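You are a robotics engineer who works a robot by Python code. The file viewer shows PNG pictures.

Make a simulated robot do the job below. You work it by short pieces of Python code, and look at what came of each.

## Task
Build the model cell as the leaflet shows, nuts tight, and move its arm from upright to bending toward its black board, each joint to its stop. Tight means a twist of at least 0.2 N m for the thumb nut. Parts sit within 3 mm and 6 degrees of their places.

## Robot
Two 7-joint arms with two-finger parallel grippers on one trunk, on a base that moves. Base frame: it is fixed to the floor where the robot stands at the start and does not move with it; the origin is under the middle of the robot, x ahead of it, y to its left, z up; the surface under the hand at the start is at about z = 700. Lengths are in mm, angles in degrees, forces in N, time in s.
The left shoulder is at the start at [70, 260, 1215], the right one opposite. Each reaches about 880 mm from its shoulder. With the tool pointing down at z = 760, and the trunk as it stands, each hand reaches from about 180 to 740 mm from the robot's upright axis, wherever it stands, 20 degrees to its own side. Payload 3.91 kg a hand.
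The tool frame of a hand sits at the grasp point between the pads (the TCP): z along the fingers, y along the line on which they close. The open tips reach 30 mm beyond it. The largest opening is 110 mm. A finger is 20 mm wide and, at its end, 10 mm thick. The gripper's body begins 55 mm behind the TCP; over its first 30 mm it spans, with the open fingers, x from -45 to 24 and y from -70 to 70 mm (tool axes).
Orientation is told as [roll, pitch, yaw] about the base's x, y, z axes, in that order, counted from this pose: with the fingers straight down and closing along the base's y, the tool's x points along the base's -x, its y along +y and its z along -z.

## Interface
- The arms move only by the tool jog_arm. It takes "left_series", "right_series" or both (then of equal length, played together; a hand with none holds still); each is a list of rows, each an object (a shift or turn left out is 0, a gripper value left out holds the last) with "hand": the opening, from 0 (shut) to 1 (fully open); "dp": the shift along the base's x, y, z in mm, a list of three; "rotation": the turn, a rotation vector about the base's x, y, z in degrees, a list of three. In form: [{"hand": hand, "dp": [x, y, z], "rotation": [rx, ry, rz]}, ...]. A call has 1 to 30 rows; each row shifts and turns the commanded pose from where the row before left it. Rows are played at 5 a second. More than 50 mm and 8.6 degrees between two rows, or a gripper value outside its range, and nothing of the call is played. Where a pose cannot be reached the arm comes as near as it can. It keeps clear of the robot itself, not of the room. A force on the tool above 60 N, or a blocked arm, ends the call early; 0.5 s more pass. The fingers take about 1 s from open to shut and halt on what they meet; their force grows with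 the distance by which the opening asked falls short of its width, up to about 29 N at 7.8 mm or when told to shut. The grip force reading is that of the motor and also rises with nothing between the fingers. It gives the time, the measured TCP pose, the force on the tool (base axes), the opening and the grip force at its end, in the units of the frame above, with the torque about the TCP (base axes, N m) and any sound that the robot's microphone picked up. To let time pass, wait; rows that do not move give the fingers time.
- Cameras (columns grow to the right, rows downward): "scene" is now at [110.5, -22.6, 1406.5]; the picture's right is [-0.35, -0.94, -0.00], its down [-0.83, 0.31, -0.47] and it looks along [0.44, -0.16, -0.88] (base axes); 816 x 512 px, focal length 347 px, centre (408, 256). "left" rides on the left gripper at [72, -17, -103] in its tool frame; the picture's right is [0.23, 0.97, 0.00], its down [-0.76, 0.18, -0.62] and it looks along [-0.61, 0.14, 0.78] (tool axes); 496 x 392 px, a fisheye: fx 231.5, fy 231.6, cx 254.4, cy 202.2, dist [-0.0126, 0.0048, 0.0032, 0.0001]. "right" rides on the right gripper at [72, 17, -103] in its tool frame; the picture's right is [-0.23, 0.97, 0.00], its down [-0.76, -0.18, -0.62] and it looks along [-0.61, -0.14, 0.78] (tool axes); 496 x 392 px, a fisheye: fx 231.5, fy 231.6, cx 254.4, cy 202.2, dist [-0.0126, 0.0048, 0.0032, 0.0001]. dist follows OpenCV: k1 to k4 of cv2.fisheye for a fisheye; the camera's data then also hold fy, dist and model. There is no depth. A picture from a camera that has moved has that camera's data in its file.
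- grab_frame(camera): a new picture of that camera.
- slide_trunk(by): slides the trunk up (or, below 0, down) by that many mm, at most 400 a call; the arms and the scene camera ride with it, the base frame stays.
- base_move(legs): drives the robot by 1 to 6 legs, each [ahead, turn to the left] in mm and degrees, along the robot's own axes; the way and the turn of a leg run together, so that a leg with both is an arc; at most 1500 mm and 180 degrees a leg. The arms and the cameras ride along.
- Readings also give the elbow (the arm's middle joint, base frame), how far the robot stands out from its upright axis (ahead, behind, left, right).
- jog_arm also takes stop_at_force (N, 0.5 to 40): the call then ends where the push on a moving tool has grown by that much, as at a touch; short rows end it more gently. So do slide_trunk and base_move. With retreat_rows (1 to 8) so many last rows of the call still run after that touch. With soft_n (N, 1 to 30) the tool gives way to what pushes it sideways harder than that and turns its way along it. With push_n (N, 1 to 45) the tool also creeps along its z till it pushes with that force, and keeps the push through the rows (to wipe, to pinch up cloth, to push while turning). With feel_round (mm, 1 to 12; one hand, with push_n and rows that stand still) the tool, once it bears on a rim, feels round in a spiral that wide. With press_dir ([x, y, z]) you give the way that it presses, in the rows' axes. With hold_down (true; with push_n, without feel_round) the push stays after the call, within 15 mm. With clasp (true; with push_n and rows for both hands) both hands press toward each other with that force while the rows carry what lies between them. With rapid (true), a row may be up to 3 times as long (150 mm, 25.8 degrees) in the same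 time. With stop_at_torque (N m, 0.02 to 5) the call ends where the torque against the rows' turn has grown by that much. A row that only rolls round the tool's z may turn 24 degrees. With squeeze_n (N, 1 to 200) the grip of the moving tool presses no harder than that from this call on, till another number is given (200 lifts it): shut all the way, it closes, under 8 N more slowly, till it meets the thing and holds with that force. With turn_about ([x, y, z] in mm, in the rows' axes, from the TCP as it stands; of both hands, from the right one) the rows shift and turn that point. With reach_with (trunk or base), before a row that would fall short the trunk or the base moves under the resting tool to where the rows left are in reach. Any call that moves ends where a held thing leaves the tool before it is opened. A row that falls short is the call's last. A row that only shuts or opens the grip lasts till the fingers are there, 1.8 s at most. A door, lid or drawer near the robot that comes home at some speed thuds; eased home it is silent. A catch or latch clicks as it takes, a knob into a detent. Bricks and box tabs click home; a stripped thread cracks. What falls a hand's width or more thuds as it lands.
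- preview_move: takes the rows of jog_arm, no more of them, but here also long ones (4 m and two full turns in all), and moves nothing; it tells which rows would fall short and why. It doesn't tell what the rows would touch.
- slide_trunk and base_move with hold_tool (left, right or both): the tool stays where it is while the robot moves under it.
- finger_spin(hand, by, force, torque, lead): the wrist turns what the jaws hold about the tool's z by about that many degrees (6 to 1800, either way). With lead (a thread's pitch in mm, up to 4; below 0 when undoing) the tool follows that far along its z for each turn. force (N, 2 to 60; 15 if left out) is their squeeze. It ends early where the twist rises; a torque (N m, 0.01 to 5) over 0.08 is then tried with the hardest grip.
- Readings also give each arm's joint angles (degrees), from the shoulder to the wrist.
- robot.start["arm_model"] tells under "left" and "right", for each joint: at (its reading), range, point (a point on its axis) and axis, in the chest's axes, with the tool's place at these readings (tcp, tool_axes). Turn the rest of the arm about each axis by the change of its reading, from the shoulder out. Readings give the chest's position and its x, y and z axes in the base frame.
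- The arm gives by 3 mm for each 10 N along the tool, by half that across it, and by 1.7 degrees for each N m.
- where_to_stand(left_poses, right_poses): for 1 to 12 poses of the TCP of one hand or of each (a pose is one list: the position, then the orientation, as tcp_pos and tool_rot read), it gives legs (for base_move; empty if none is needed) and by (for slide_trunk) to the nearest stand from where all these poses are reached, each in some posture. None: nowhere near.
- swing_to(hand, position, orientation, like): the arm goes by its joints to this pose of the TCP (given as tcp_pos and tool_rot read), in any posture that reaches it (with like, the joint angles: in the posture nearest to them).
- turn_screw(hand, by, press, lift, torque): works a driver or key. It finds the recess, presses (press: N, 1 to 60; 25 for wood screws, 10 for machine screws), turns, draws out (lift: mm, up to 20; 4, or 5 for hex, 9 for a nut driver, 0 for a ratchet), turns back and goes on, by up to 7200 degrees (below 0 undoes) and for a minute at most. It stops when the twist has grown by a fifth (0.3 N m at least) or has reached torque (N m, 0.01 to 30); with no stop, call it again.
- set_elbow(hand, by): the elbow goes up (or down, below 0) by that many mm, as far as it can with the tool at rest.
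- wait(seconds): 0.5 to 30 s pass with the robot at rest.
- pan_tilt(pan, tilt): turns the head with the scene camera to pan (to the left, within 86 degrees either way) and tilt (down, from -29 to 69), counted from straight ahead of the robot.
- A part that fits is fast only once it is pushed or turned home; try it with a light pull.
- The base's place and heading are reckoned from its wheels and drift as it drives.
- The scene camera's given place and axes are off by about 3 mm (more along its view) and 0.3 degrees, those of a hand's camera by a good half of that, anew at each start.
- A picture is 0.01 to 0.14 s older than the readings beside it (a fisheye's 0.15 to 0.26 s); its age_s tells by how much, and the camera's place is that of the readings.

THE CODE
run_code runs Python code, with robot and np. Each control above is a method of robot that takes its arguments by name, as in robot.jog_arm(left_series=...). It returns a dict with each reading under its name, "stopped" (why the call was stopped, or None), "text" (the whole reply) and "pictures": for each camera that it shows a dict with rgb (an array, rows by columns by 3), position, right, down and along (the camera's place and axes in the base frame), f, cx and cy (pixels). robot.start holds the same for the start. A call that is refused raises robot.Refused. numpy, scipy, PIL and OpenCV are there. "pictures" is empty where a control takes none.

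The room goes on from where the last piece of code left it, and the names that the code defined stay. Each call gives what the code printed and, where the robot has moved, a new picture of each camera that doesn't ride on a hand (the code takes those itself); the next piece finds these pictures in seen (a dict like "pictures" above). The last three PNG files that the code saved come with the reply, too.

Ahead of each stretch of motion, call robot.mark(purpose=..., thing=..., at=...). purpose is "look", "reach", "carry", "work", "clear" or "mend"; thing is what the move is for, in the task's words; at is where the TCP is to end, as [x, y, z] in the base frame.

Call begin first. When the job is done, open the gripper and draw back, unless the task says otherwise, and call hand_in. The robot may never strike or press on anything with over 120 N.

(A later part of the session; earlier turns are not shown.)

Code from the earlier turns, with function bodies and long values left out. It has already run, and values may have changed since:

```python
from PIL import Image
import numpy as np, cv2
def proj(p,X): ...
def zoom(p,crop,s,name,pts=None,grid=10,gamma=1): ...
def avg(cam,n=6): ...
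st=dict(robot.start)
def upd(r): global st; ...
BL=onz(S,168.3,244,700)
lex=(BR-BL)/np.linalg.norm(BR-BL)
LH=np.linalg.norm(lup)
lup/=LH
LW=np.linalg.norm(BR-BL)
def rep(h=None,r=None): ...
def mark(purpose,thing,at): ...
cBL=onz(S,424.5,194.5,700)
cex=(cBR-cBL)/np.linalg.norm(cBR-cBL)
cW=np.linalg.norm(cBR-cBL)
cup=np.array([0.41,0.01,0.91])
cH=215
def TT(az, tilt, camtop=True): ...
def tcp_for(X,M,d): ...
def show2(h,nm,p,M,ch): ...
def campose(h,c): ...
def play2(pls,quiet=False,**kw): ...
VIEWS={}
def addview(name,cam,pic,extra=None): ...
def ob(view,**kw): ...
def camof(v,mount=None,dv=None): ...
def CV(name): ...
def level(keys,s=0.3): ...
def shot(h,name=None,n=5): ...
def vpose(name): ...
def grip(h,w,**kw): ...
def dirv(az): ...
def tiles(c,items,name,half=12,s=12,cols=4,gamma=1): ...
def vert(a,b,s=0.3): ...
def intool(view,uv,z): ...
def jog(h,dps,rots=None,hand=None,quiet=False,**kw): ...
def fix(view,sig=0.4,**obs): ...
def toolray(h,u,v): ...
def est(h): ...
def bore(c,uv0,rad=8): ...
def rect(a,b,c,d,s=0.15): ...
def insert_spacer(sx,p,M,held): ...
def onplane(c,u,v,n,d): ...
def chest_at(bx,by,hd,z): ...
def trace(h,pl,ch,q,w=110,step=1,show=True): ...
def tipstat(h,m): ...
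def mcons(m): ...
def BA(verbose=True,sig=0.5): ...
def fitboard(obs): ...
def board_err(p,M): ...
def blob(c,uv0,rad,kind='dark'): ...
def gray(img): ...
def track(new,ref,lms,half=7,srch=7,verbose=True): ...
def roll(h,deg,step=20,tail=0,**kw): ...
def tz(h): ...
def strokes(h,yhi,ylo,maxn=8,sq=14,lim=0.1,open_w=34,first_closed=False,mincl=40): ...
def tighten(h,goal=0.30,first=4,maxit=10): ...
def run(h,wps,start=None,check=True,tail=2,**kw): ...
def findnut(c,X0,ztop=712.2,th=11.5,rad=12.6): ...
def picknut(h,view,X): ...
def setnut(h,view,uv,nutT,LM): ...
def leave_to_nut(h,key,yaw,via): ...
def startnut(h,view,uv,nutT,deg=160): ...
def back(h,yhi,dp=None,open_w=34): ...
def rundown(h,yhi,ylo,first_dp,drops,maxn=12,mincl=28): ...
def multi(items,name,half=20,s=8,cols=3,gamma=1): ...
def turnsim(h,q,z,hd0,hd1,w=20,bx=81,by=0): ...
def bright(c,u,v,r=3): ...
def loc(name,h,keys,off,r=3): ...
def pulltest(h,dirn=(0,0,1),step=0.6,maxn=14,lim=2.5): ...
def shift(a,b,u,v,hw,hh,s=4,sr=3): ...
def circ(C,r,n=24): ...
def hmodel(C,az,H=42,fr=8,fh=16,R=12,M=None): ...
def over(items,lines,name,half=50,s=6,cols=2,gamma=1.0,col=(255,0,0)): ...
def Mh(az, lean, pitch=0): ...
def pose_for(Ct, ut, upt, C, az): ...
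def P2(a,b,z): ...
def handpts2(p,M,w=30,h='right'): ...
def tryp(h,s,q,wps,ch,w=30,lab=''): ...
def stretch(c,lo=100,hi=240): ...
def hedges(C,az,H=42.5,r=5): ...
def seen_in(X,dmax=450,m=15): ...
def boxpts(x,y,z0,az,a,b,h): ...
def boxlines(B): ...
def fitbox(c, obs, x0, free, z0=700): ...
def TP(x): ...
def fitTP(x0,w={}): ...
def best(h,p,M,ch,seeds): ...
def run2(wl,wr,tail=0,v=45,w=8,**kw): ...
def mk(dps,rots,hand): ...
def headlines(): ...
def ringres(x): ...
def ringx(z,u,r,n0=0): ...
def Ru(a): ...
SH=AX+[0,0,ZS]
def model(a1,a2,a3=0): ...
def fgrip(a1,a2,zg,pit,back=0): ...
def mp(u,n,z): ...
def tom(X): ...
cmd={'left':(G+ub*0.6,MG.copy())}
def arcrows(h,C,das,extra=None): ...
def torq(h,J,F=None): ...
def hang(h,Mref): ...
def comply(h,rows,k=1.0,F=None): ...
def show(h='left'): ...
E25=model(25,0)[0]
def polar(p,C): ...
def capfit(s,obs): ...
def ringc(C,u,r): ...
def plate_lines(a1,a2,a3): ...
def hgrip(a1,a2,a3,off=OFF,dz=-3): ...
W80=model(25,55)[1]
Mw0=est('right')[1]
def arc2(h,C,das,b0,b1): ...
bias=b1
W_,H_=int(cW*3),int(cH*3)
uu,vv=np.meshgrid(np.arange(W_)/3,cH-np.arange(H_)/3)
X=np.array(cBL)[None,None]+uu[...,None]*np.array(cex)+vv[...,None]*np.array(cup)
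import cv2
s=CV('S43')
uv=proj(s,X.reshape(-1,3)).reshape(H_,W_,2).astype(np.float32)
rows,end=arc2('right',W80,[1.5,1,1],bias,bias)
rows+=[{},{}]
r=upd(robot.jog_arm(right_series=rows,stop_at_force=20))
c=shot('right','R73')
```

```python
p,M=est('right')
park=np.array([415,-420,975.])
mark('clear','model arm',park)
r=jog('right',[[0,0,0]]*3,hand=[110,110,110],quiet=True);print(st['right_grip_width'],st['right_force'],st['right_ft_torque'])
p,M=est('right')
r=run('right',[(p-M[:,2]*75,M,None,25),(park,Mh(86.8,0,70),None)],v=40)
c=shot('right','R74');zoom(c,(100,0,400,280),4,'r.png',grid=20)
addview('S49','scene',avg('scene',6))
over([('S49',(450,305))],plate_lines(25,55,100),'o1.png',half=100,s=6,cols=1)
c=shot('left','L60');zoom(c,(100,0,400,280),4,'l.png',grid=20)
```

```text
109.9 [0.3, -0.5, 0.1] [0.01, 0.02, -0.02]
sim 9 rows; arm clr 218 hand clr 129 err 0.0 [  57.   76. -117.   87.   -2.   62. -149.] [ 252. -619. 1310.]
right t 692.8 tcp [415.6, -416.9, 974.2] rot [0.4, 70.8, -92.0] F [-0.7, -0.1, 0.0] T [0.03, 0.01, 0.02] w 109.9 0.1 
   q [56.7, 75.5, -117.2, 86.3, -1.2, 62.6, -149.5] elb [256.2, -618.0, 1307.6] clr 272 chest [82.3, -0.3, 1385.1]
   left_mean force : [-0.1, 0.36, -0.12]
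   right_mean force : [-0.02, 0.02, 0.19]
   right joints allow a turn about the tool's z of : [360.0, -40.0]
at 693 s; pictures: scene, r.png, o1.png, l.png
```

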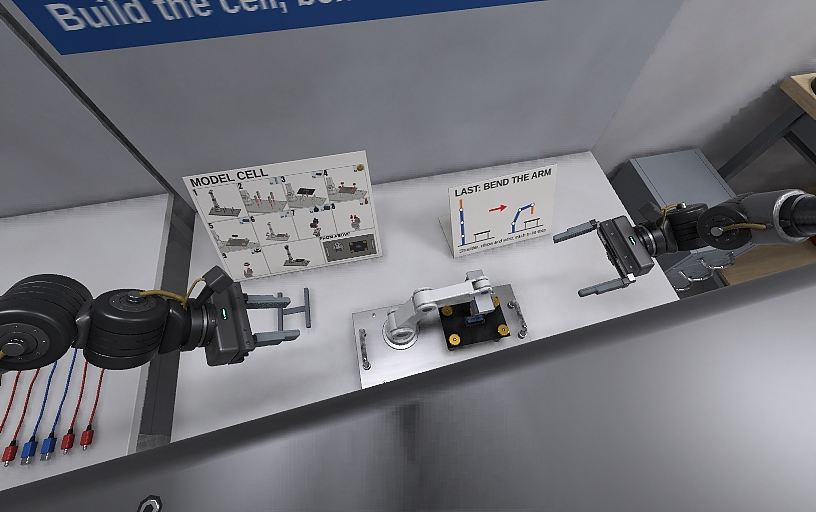

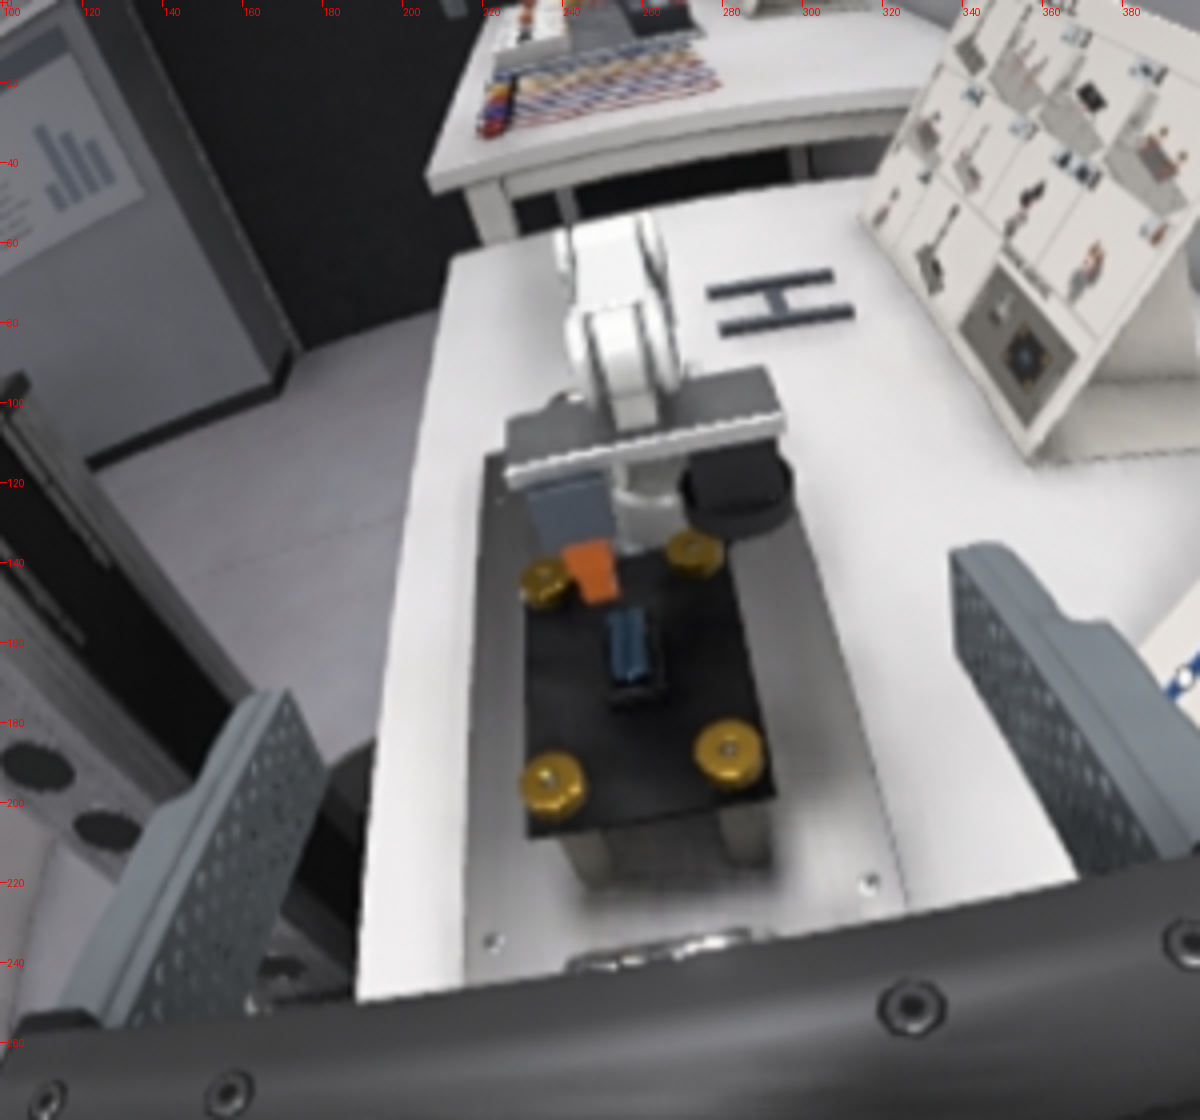

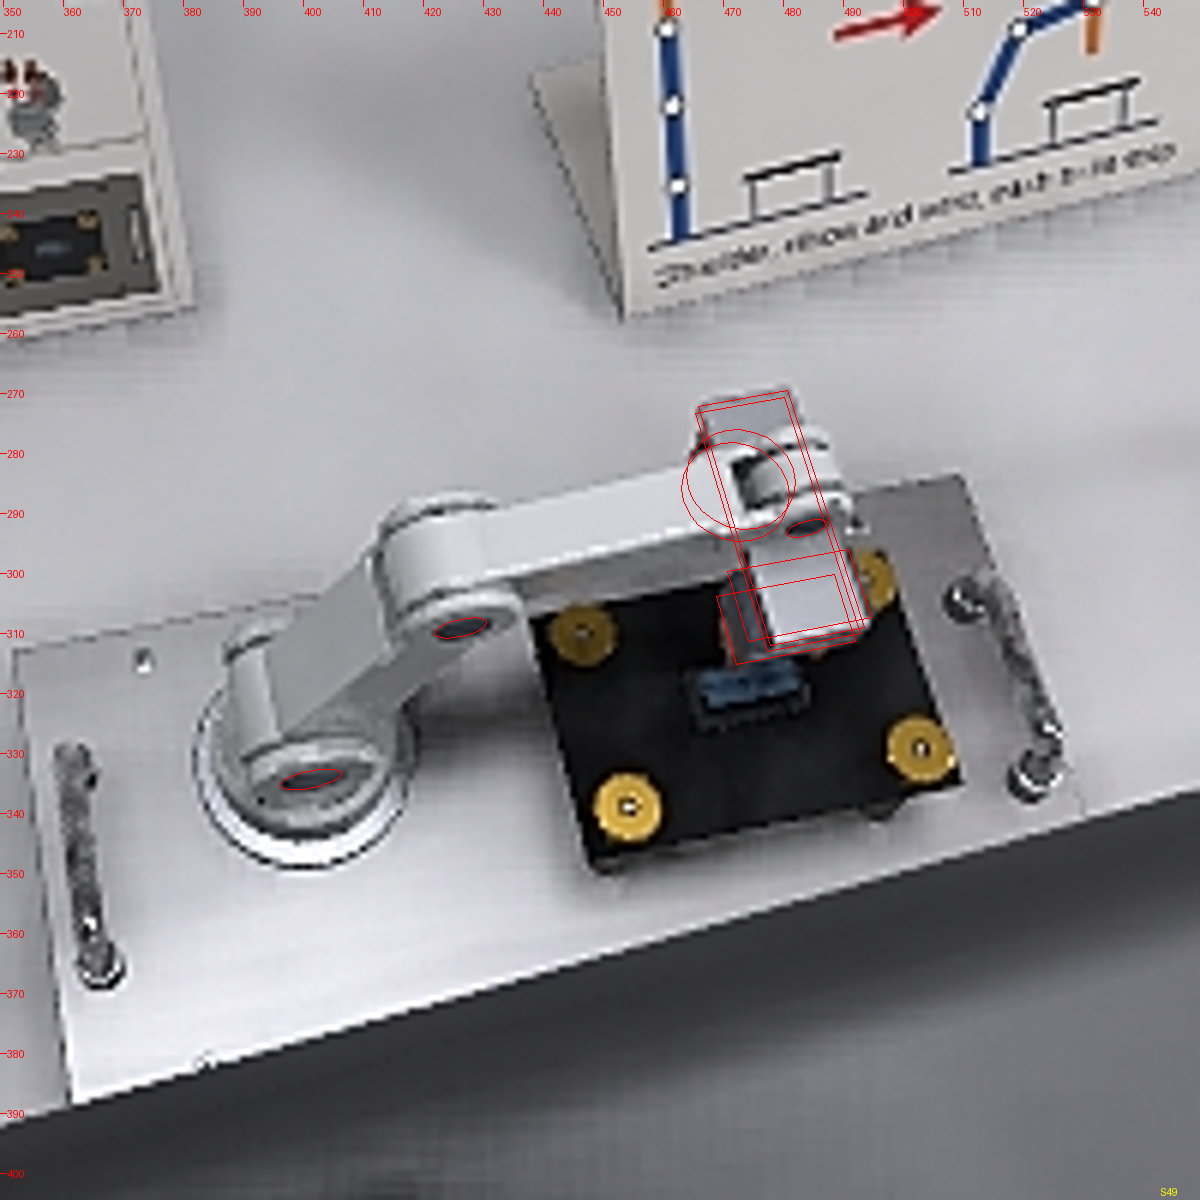

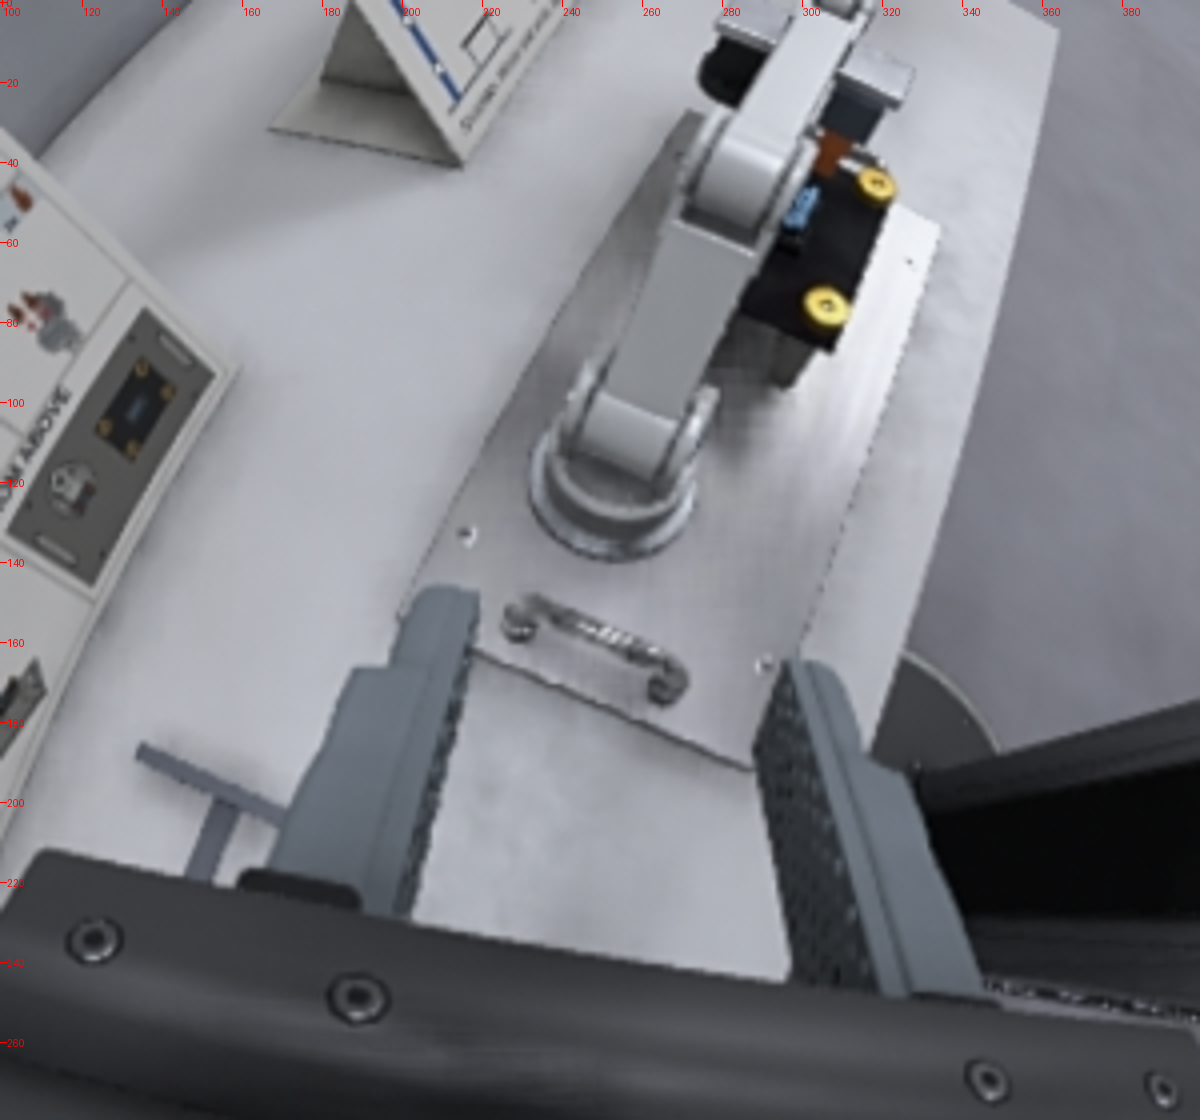

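```python
r=upd(robot.wait(seconds=3));print(r.get('heard'),st['time'])
c=shot('right','R75',8)
over([('R75',(262,125))],plate_lines(25,55,100),'o1.png',half=60,s=9,cols=1,gamma=0.7)
# best stored views of the leaflet
Cc=np.array(BL)+np.array(lex)*LW/2+np.array(lup)*LH/2
res=[]
for v in VIEWS:
    cc=CV(v)
    P4=np.array([np.array(BL)+np.array(lex)*a*LW+np.array(lup)*b*LH for a,b in((0,0),(1,0),(1,1),(0,1))])
    if ((P4-cc['position'])@cc['along']).min()<=0:continue
    u=proj(cc,P4);Hh,Ww=cc['rgb'].shape[:2]
    area=0.5*abs(np.dot(u[:,0],np.roll(u[:,1],1))-np.dot(u[:,1],np.roll(u[:,0],1)))
    ins=((u[:,0]>0)&(u[:,0]<Ww)&(u[:,1]>0)&(u[:,1]<Hh)).sum()
    res.append((int(area),v,int(ins)))
print(sorted(res,reverse=True)[:25])
import os;print(sorted(os.listdir('.'))[:80])
```

```text
None 695.8
[(72813, 'L1', 3), (30319, 'S', 4), (30247, 'S6', 4), (29360, 'L60', 2), (25410, 'R42', 1), (25267, 'R43', 1), (24363, 'R41', 1), (24222, 'L', 4), (23665, 'S41', 4), (23641, 'R40', 1), (23374, 'S18', 4), (23373, 'S17', 4), (23324, 'L59', 2), (22569, 'R24', 3), (22094, 'L56', 2), (21943, 'R23', 3), (21760, 'S20', 4), (21710, 'L55', 2), (21636, 'S25', 4), (21190, 'R39', 1), (20980, 'S40', 4), (20254, 'L54', 2), (20140, 'L24', 1), (19022, 'L53', 1), (18419, 'S42', 4)]
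['.link', '.mark', '.new', '.shown', 'a.png', 'b.png', 'c.png', 'l.png', 'll.png', 'now.json', 'o1.png', 'o2.png', 'o3.png', 'pics', 'printed.txt', 'r.png', 'rr.png', 'sc.png']
at 696 s; pictures: scene, o1.png
```

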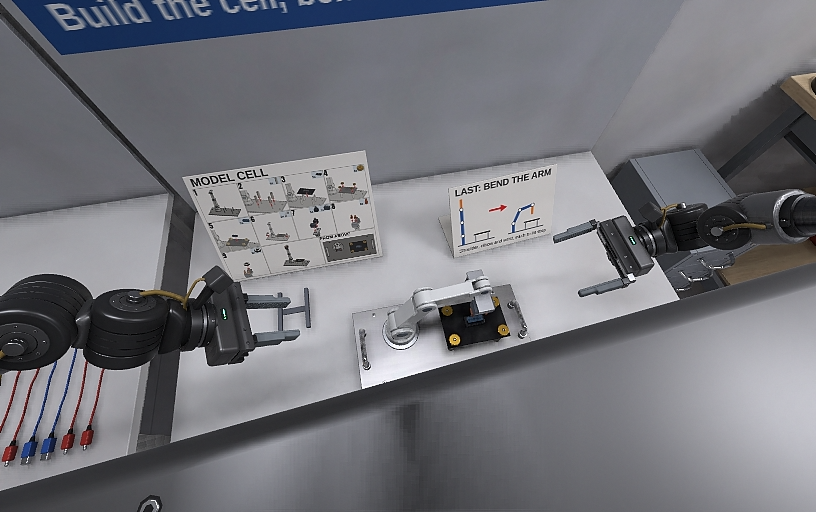

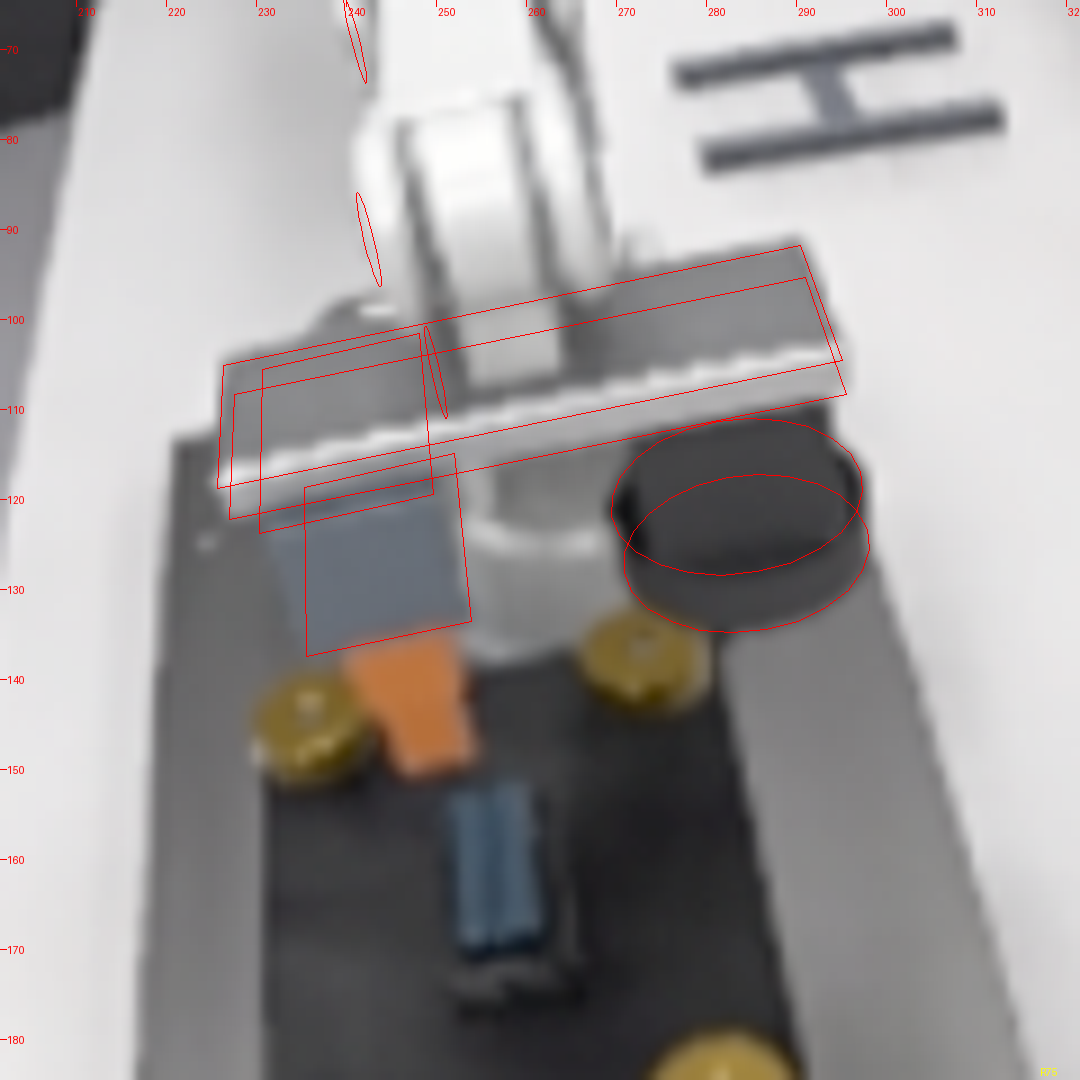

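```python
def rect(v,k=3.6):
    cc=CV(v);W_,H_=int(LW*k),int(LH*k)
    uu,vv=np.meshgrid(np.arange(W_)/k,LH-np.arange(H_)/k)
    X=np.array(BL)[None,None]+uu[...,None]*np.array(lex)+vv[...,None]*np.array(lup)
    uv=proj(cc,X.reshape(-1,3)).reshape(H_,W_,2).astype(np.float32)
    return Image.fromarray(cv2.remap(cc['rgb'],uv[...,0],uv[...,1],cv2.INTER_CUBIC))
rect('L1').save('o1.png')
zoom(CV('S45'),(430,280,530,355),11,'o2.png',gamma=0.6)
```

```text
at 696 s; pictures: o1.png, o2.png
```

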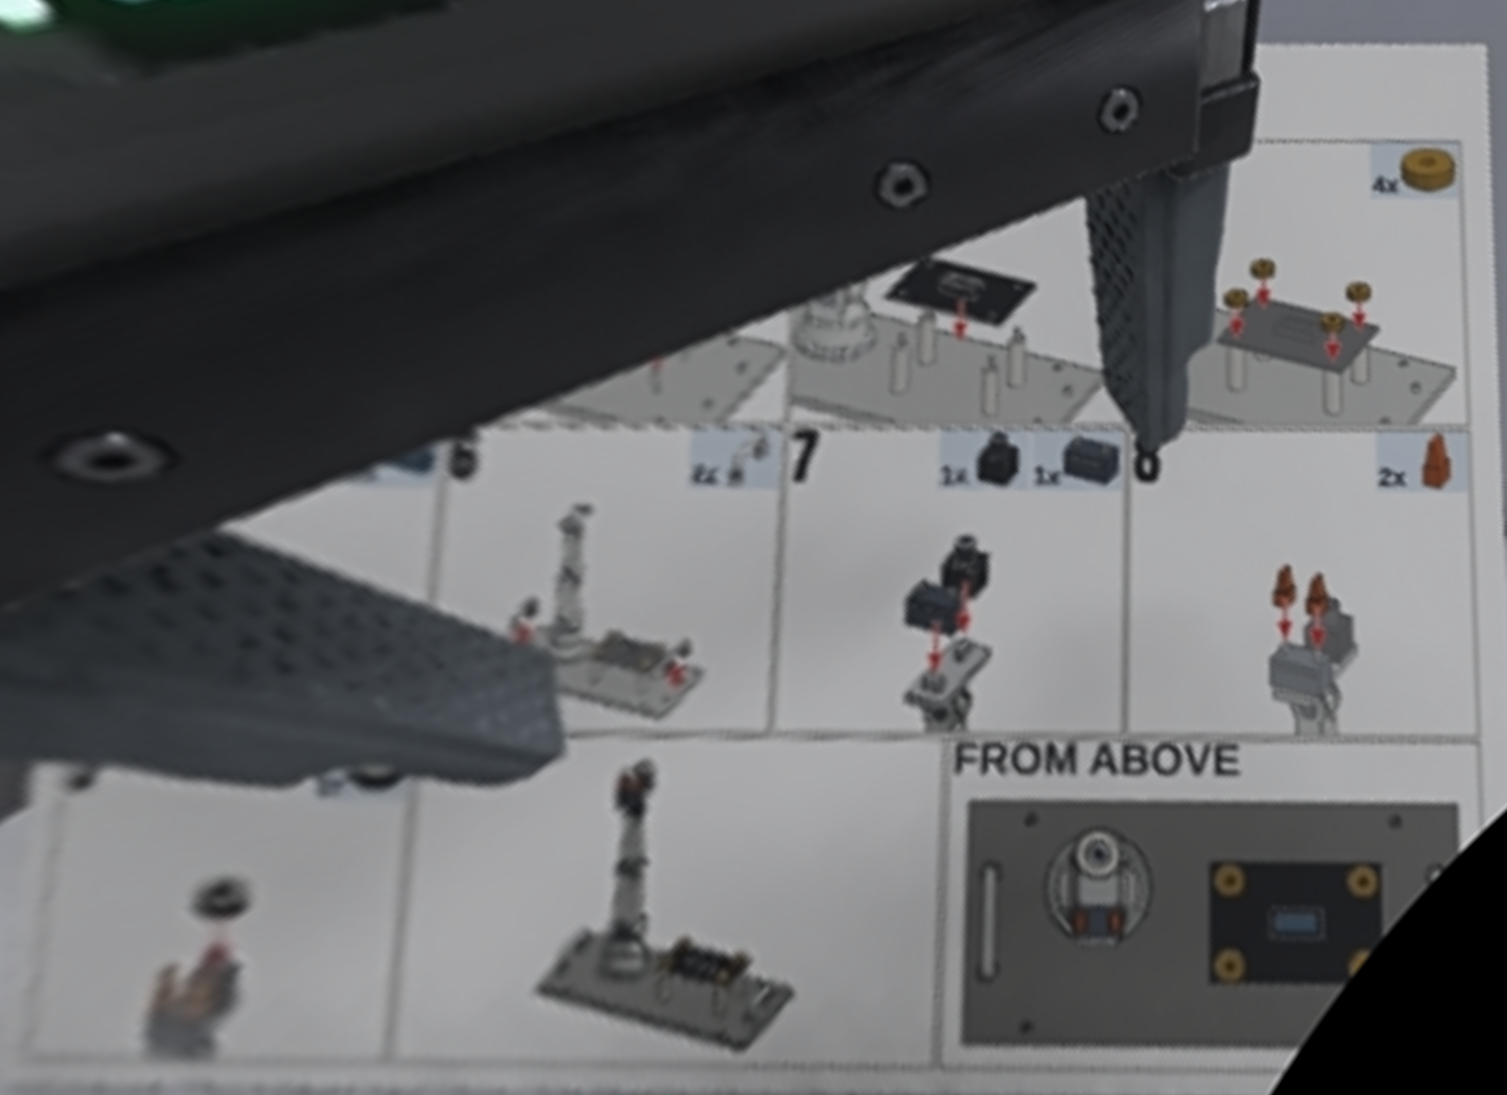

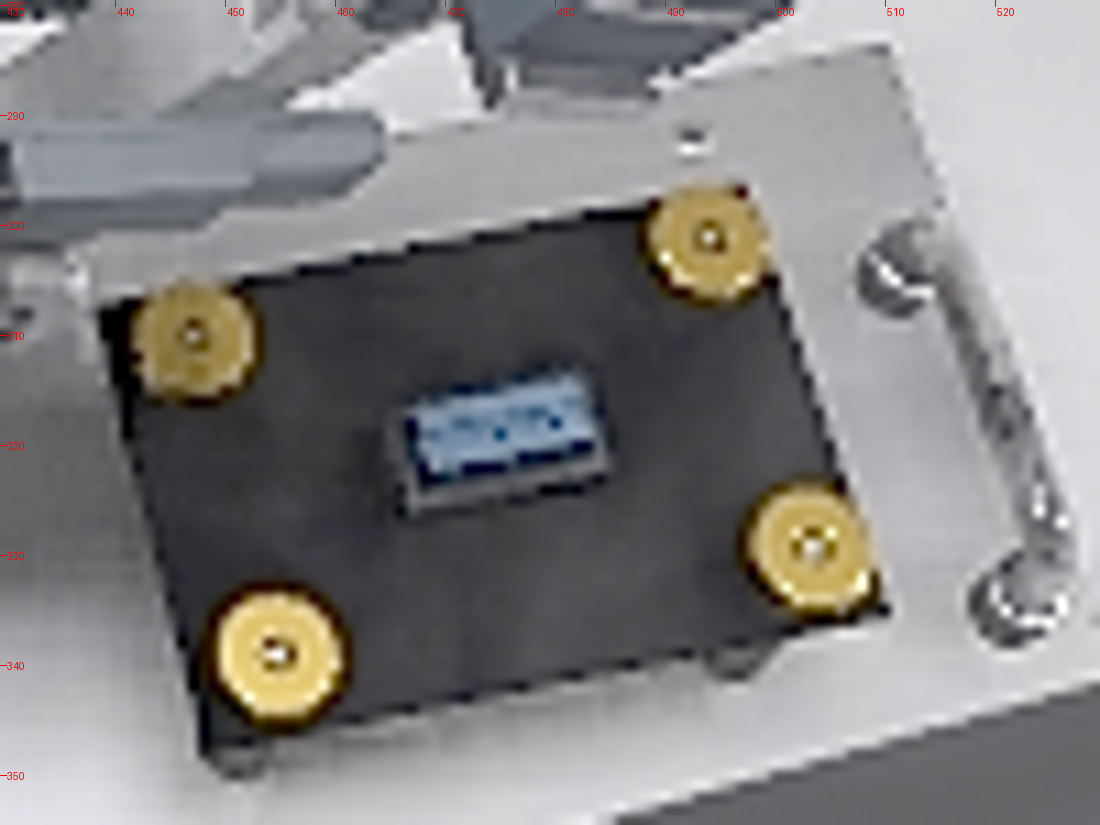

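Request:
hand_in()

```text
Handed in.
```

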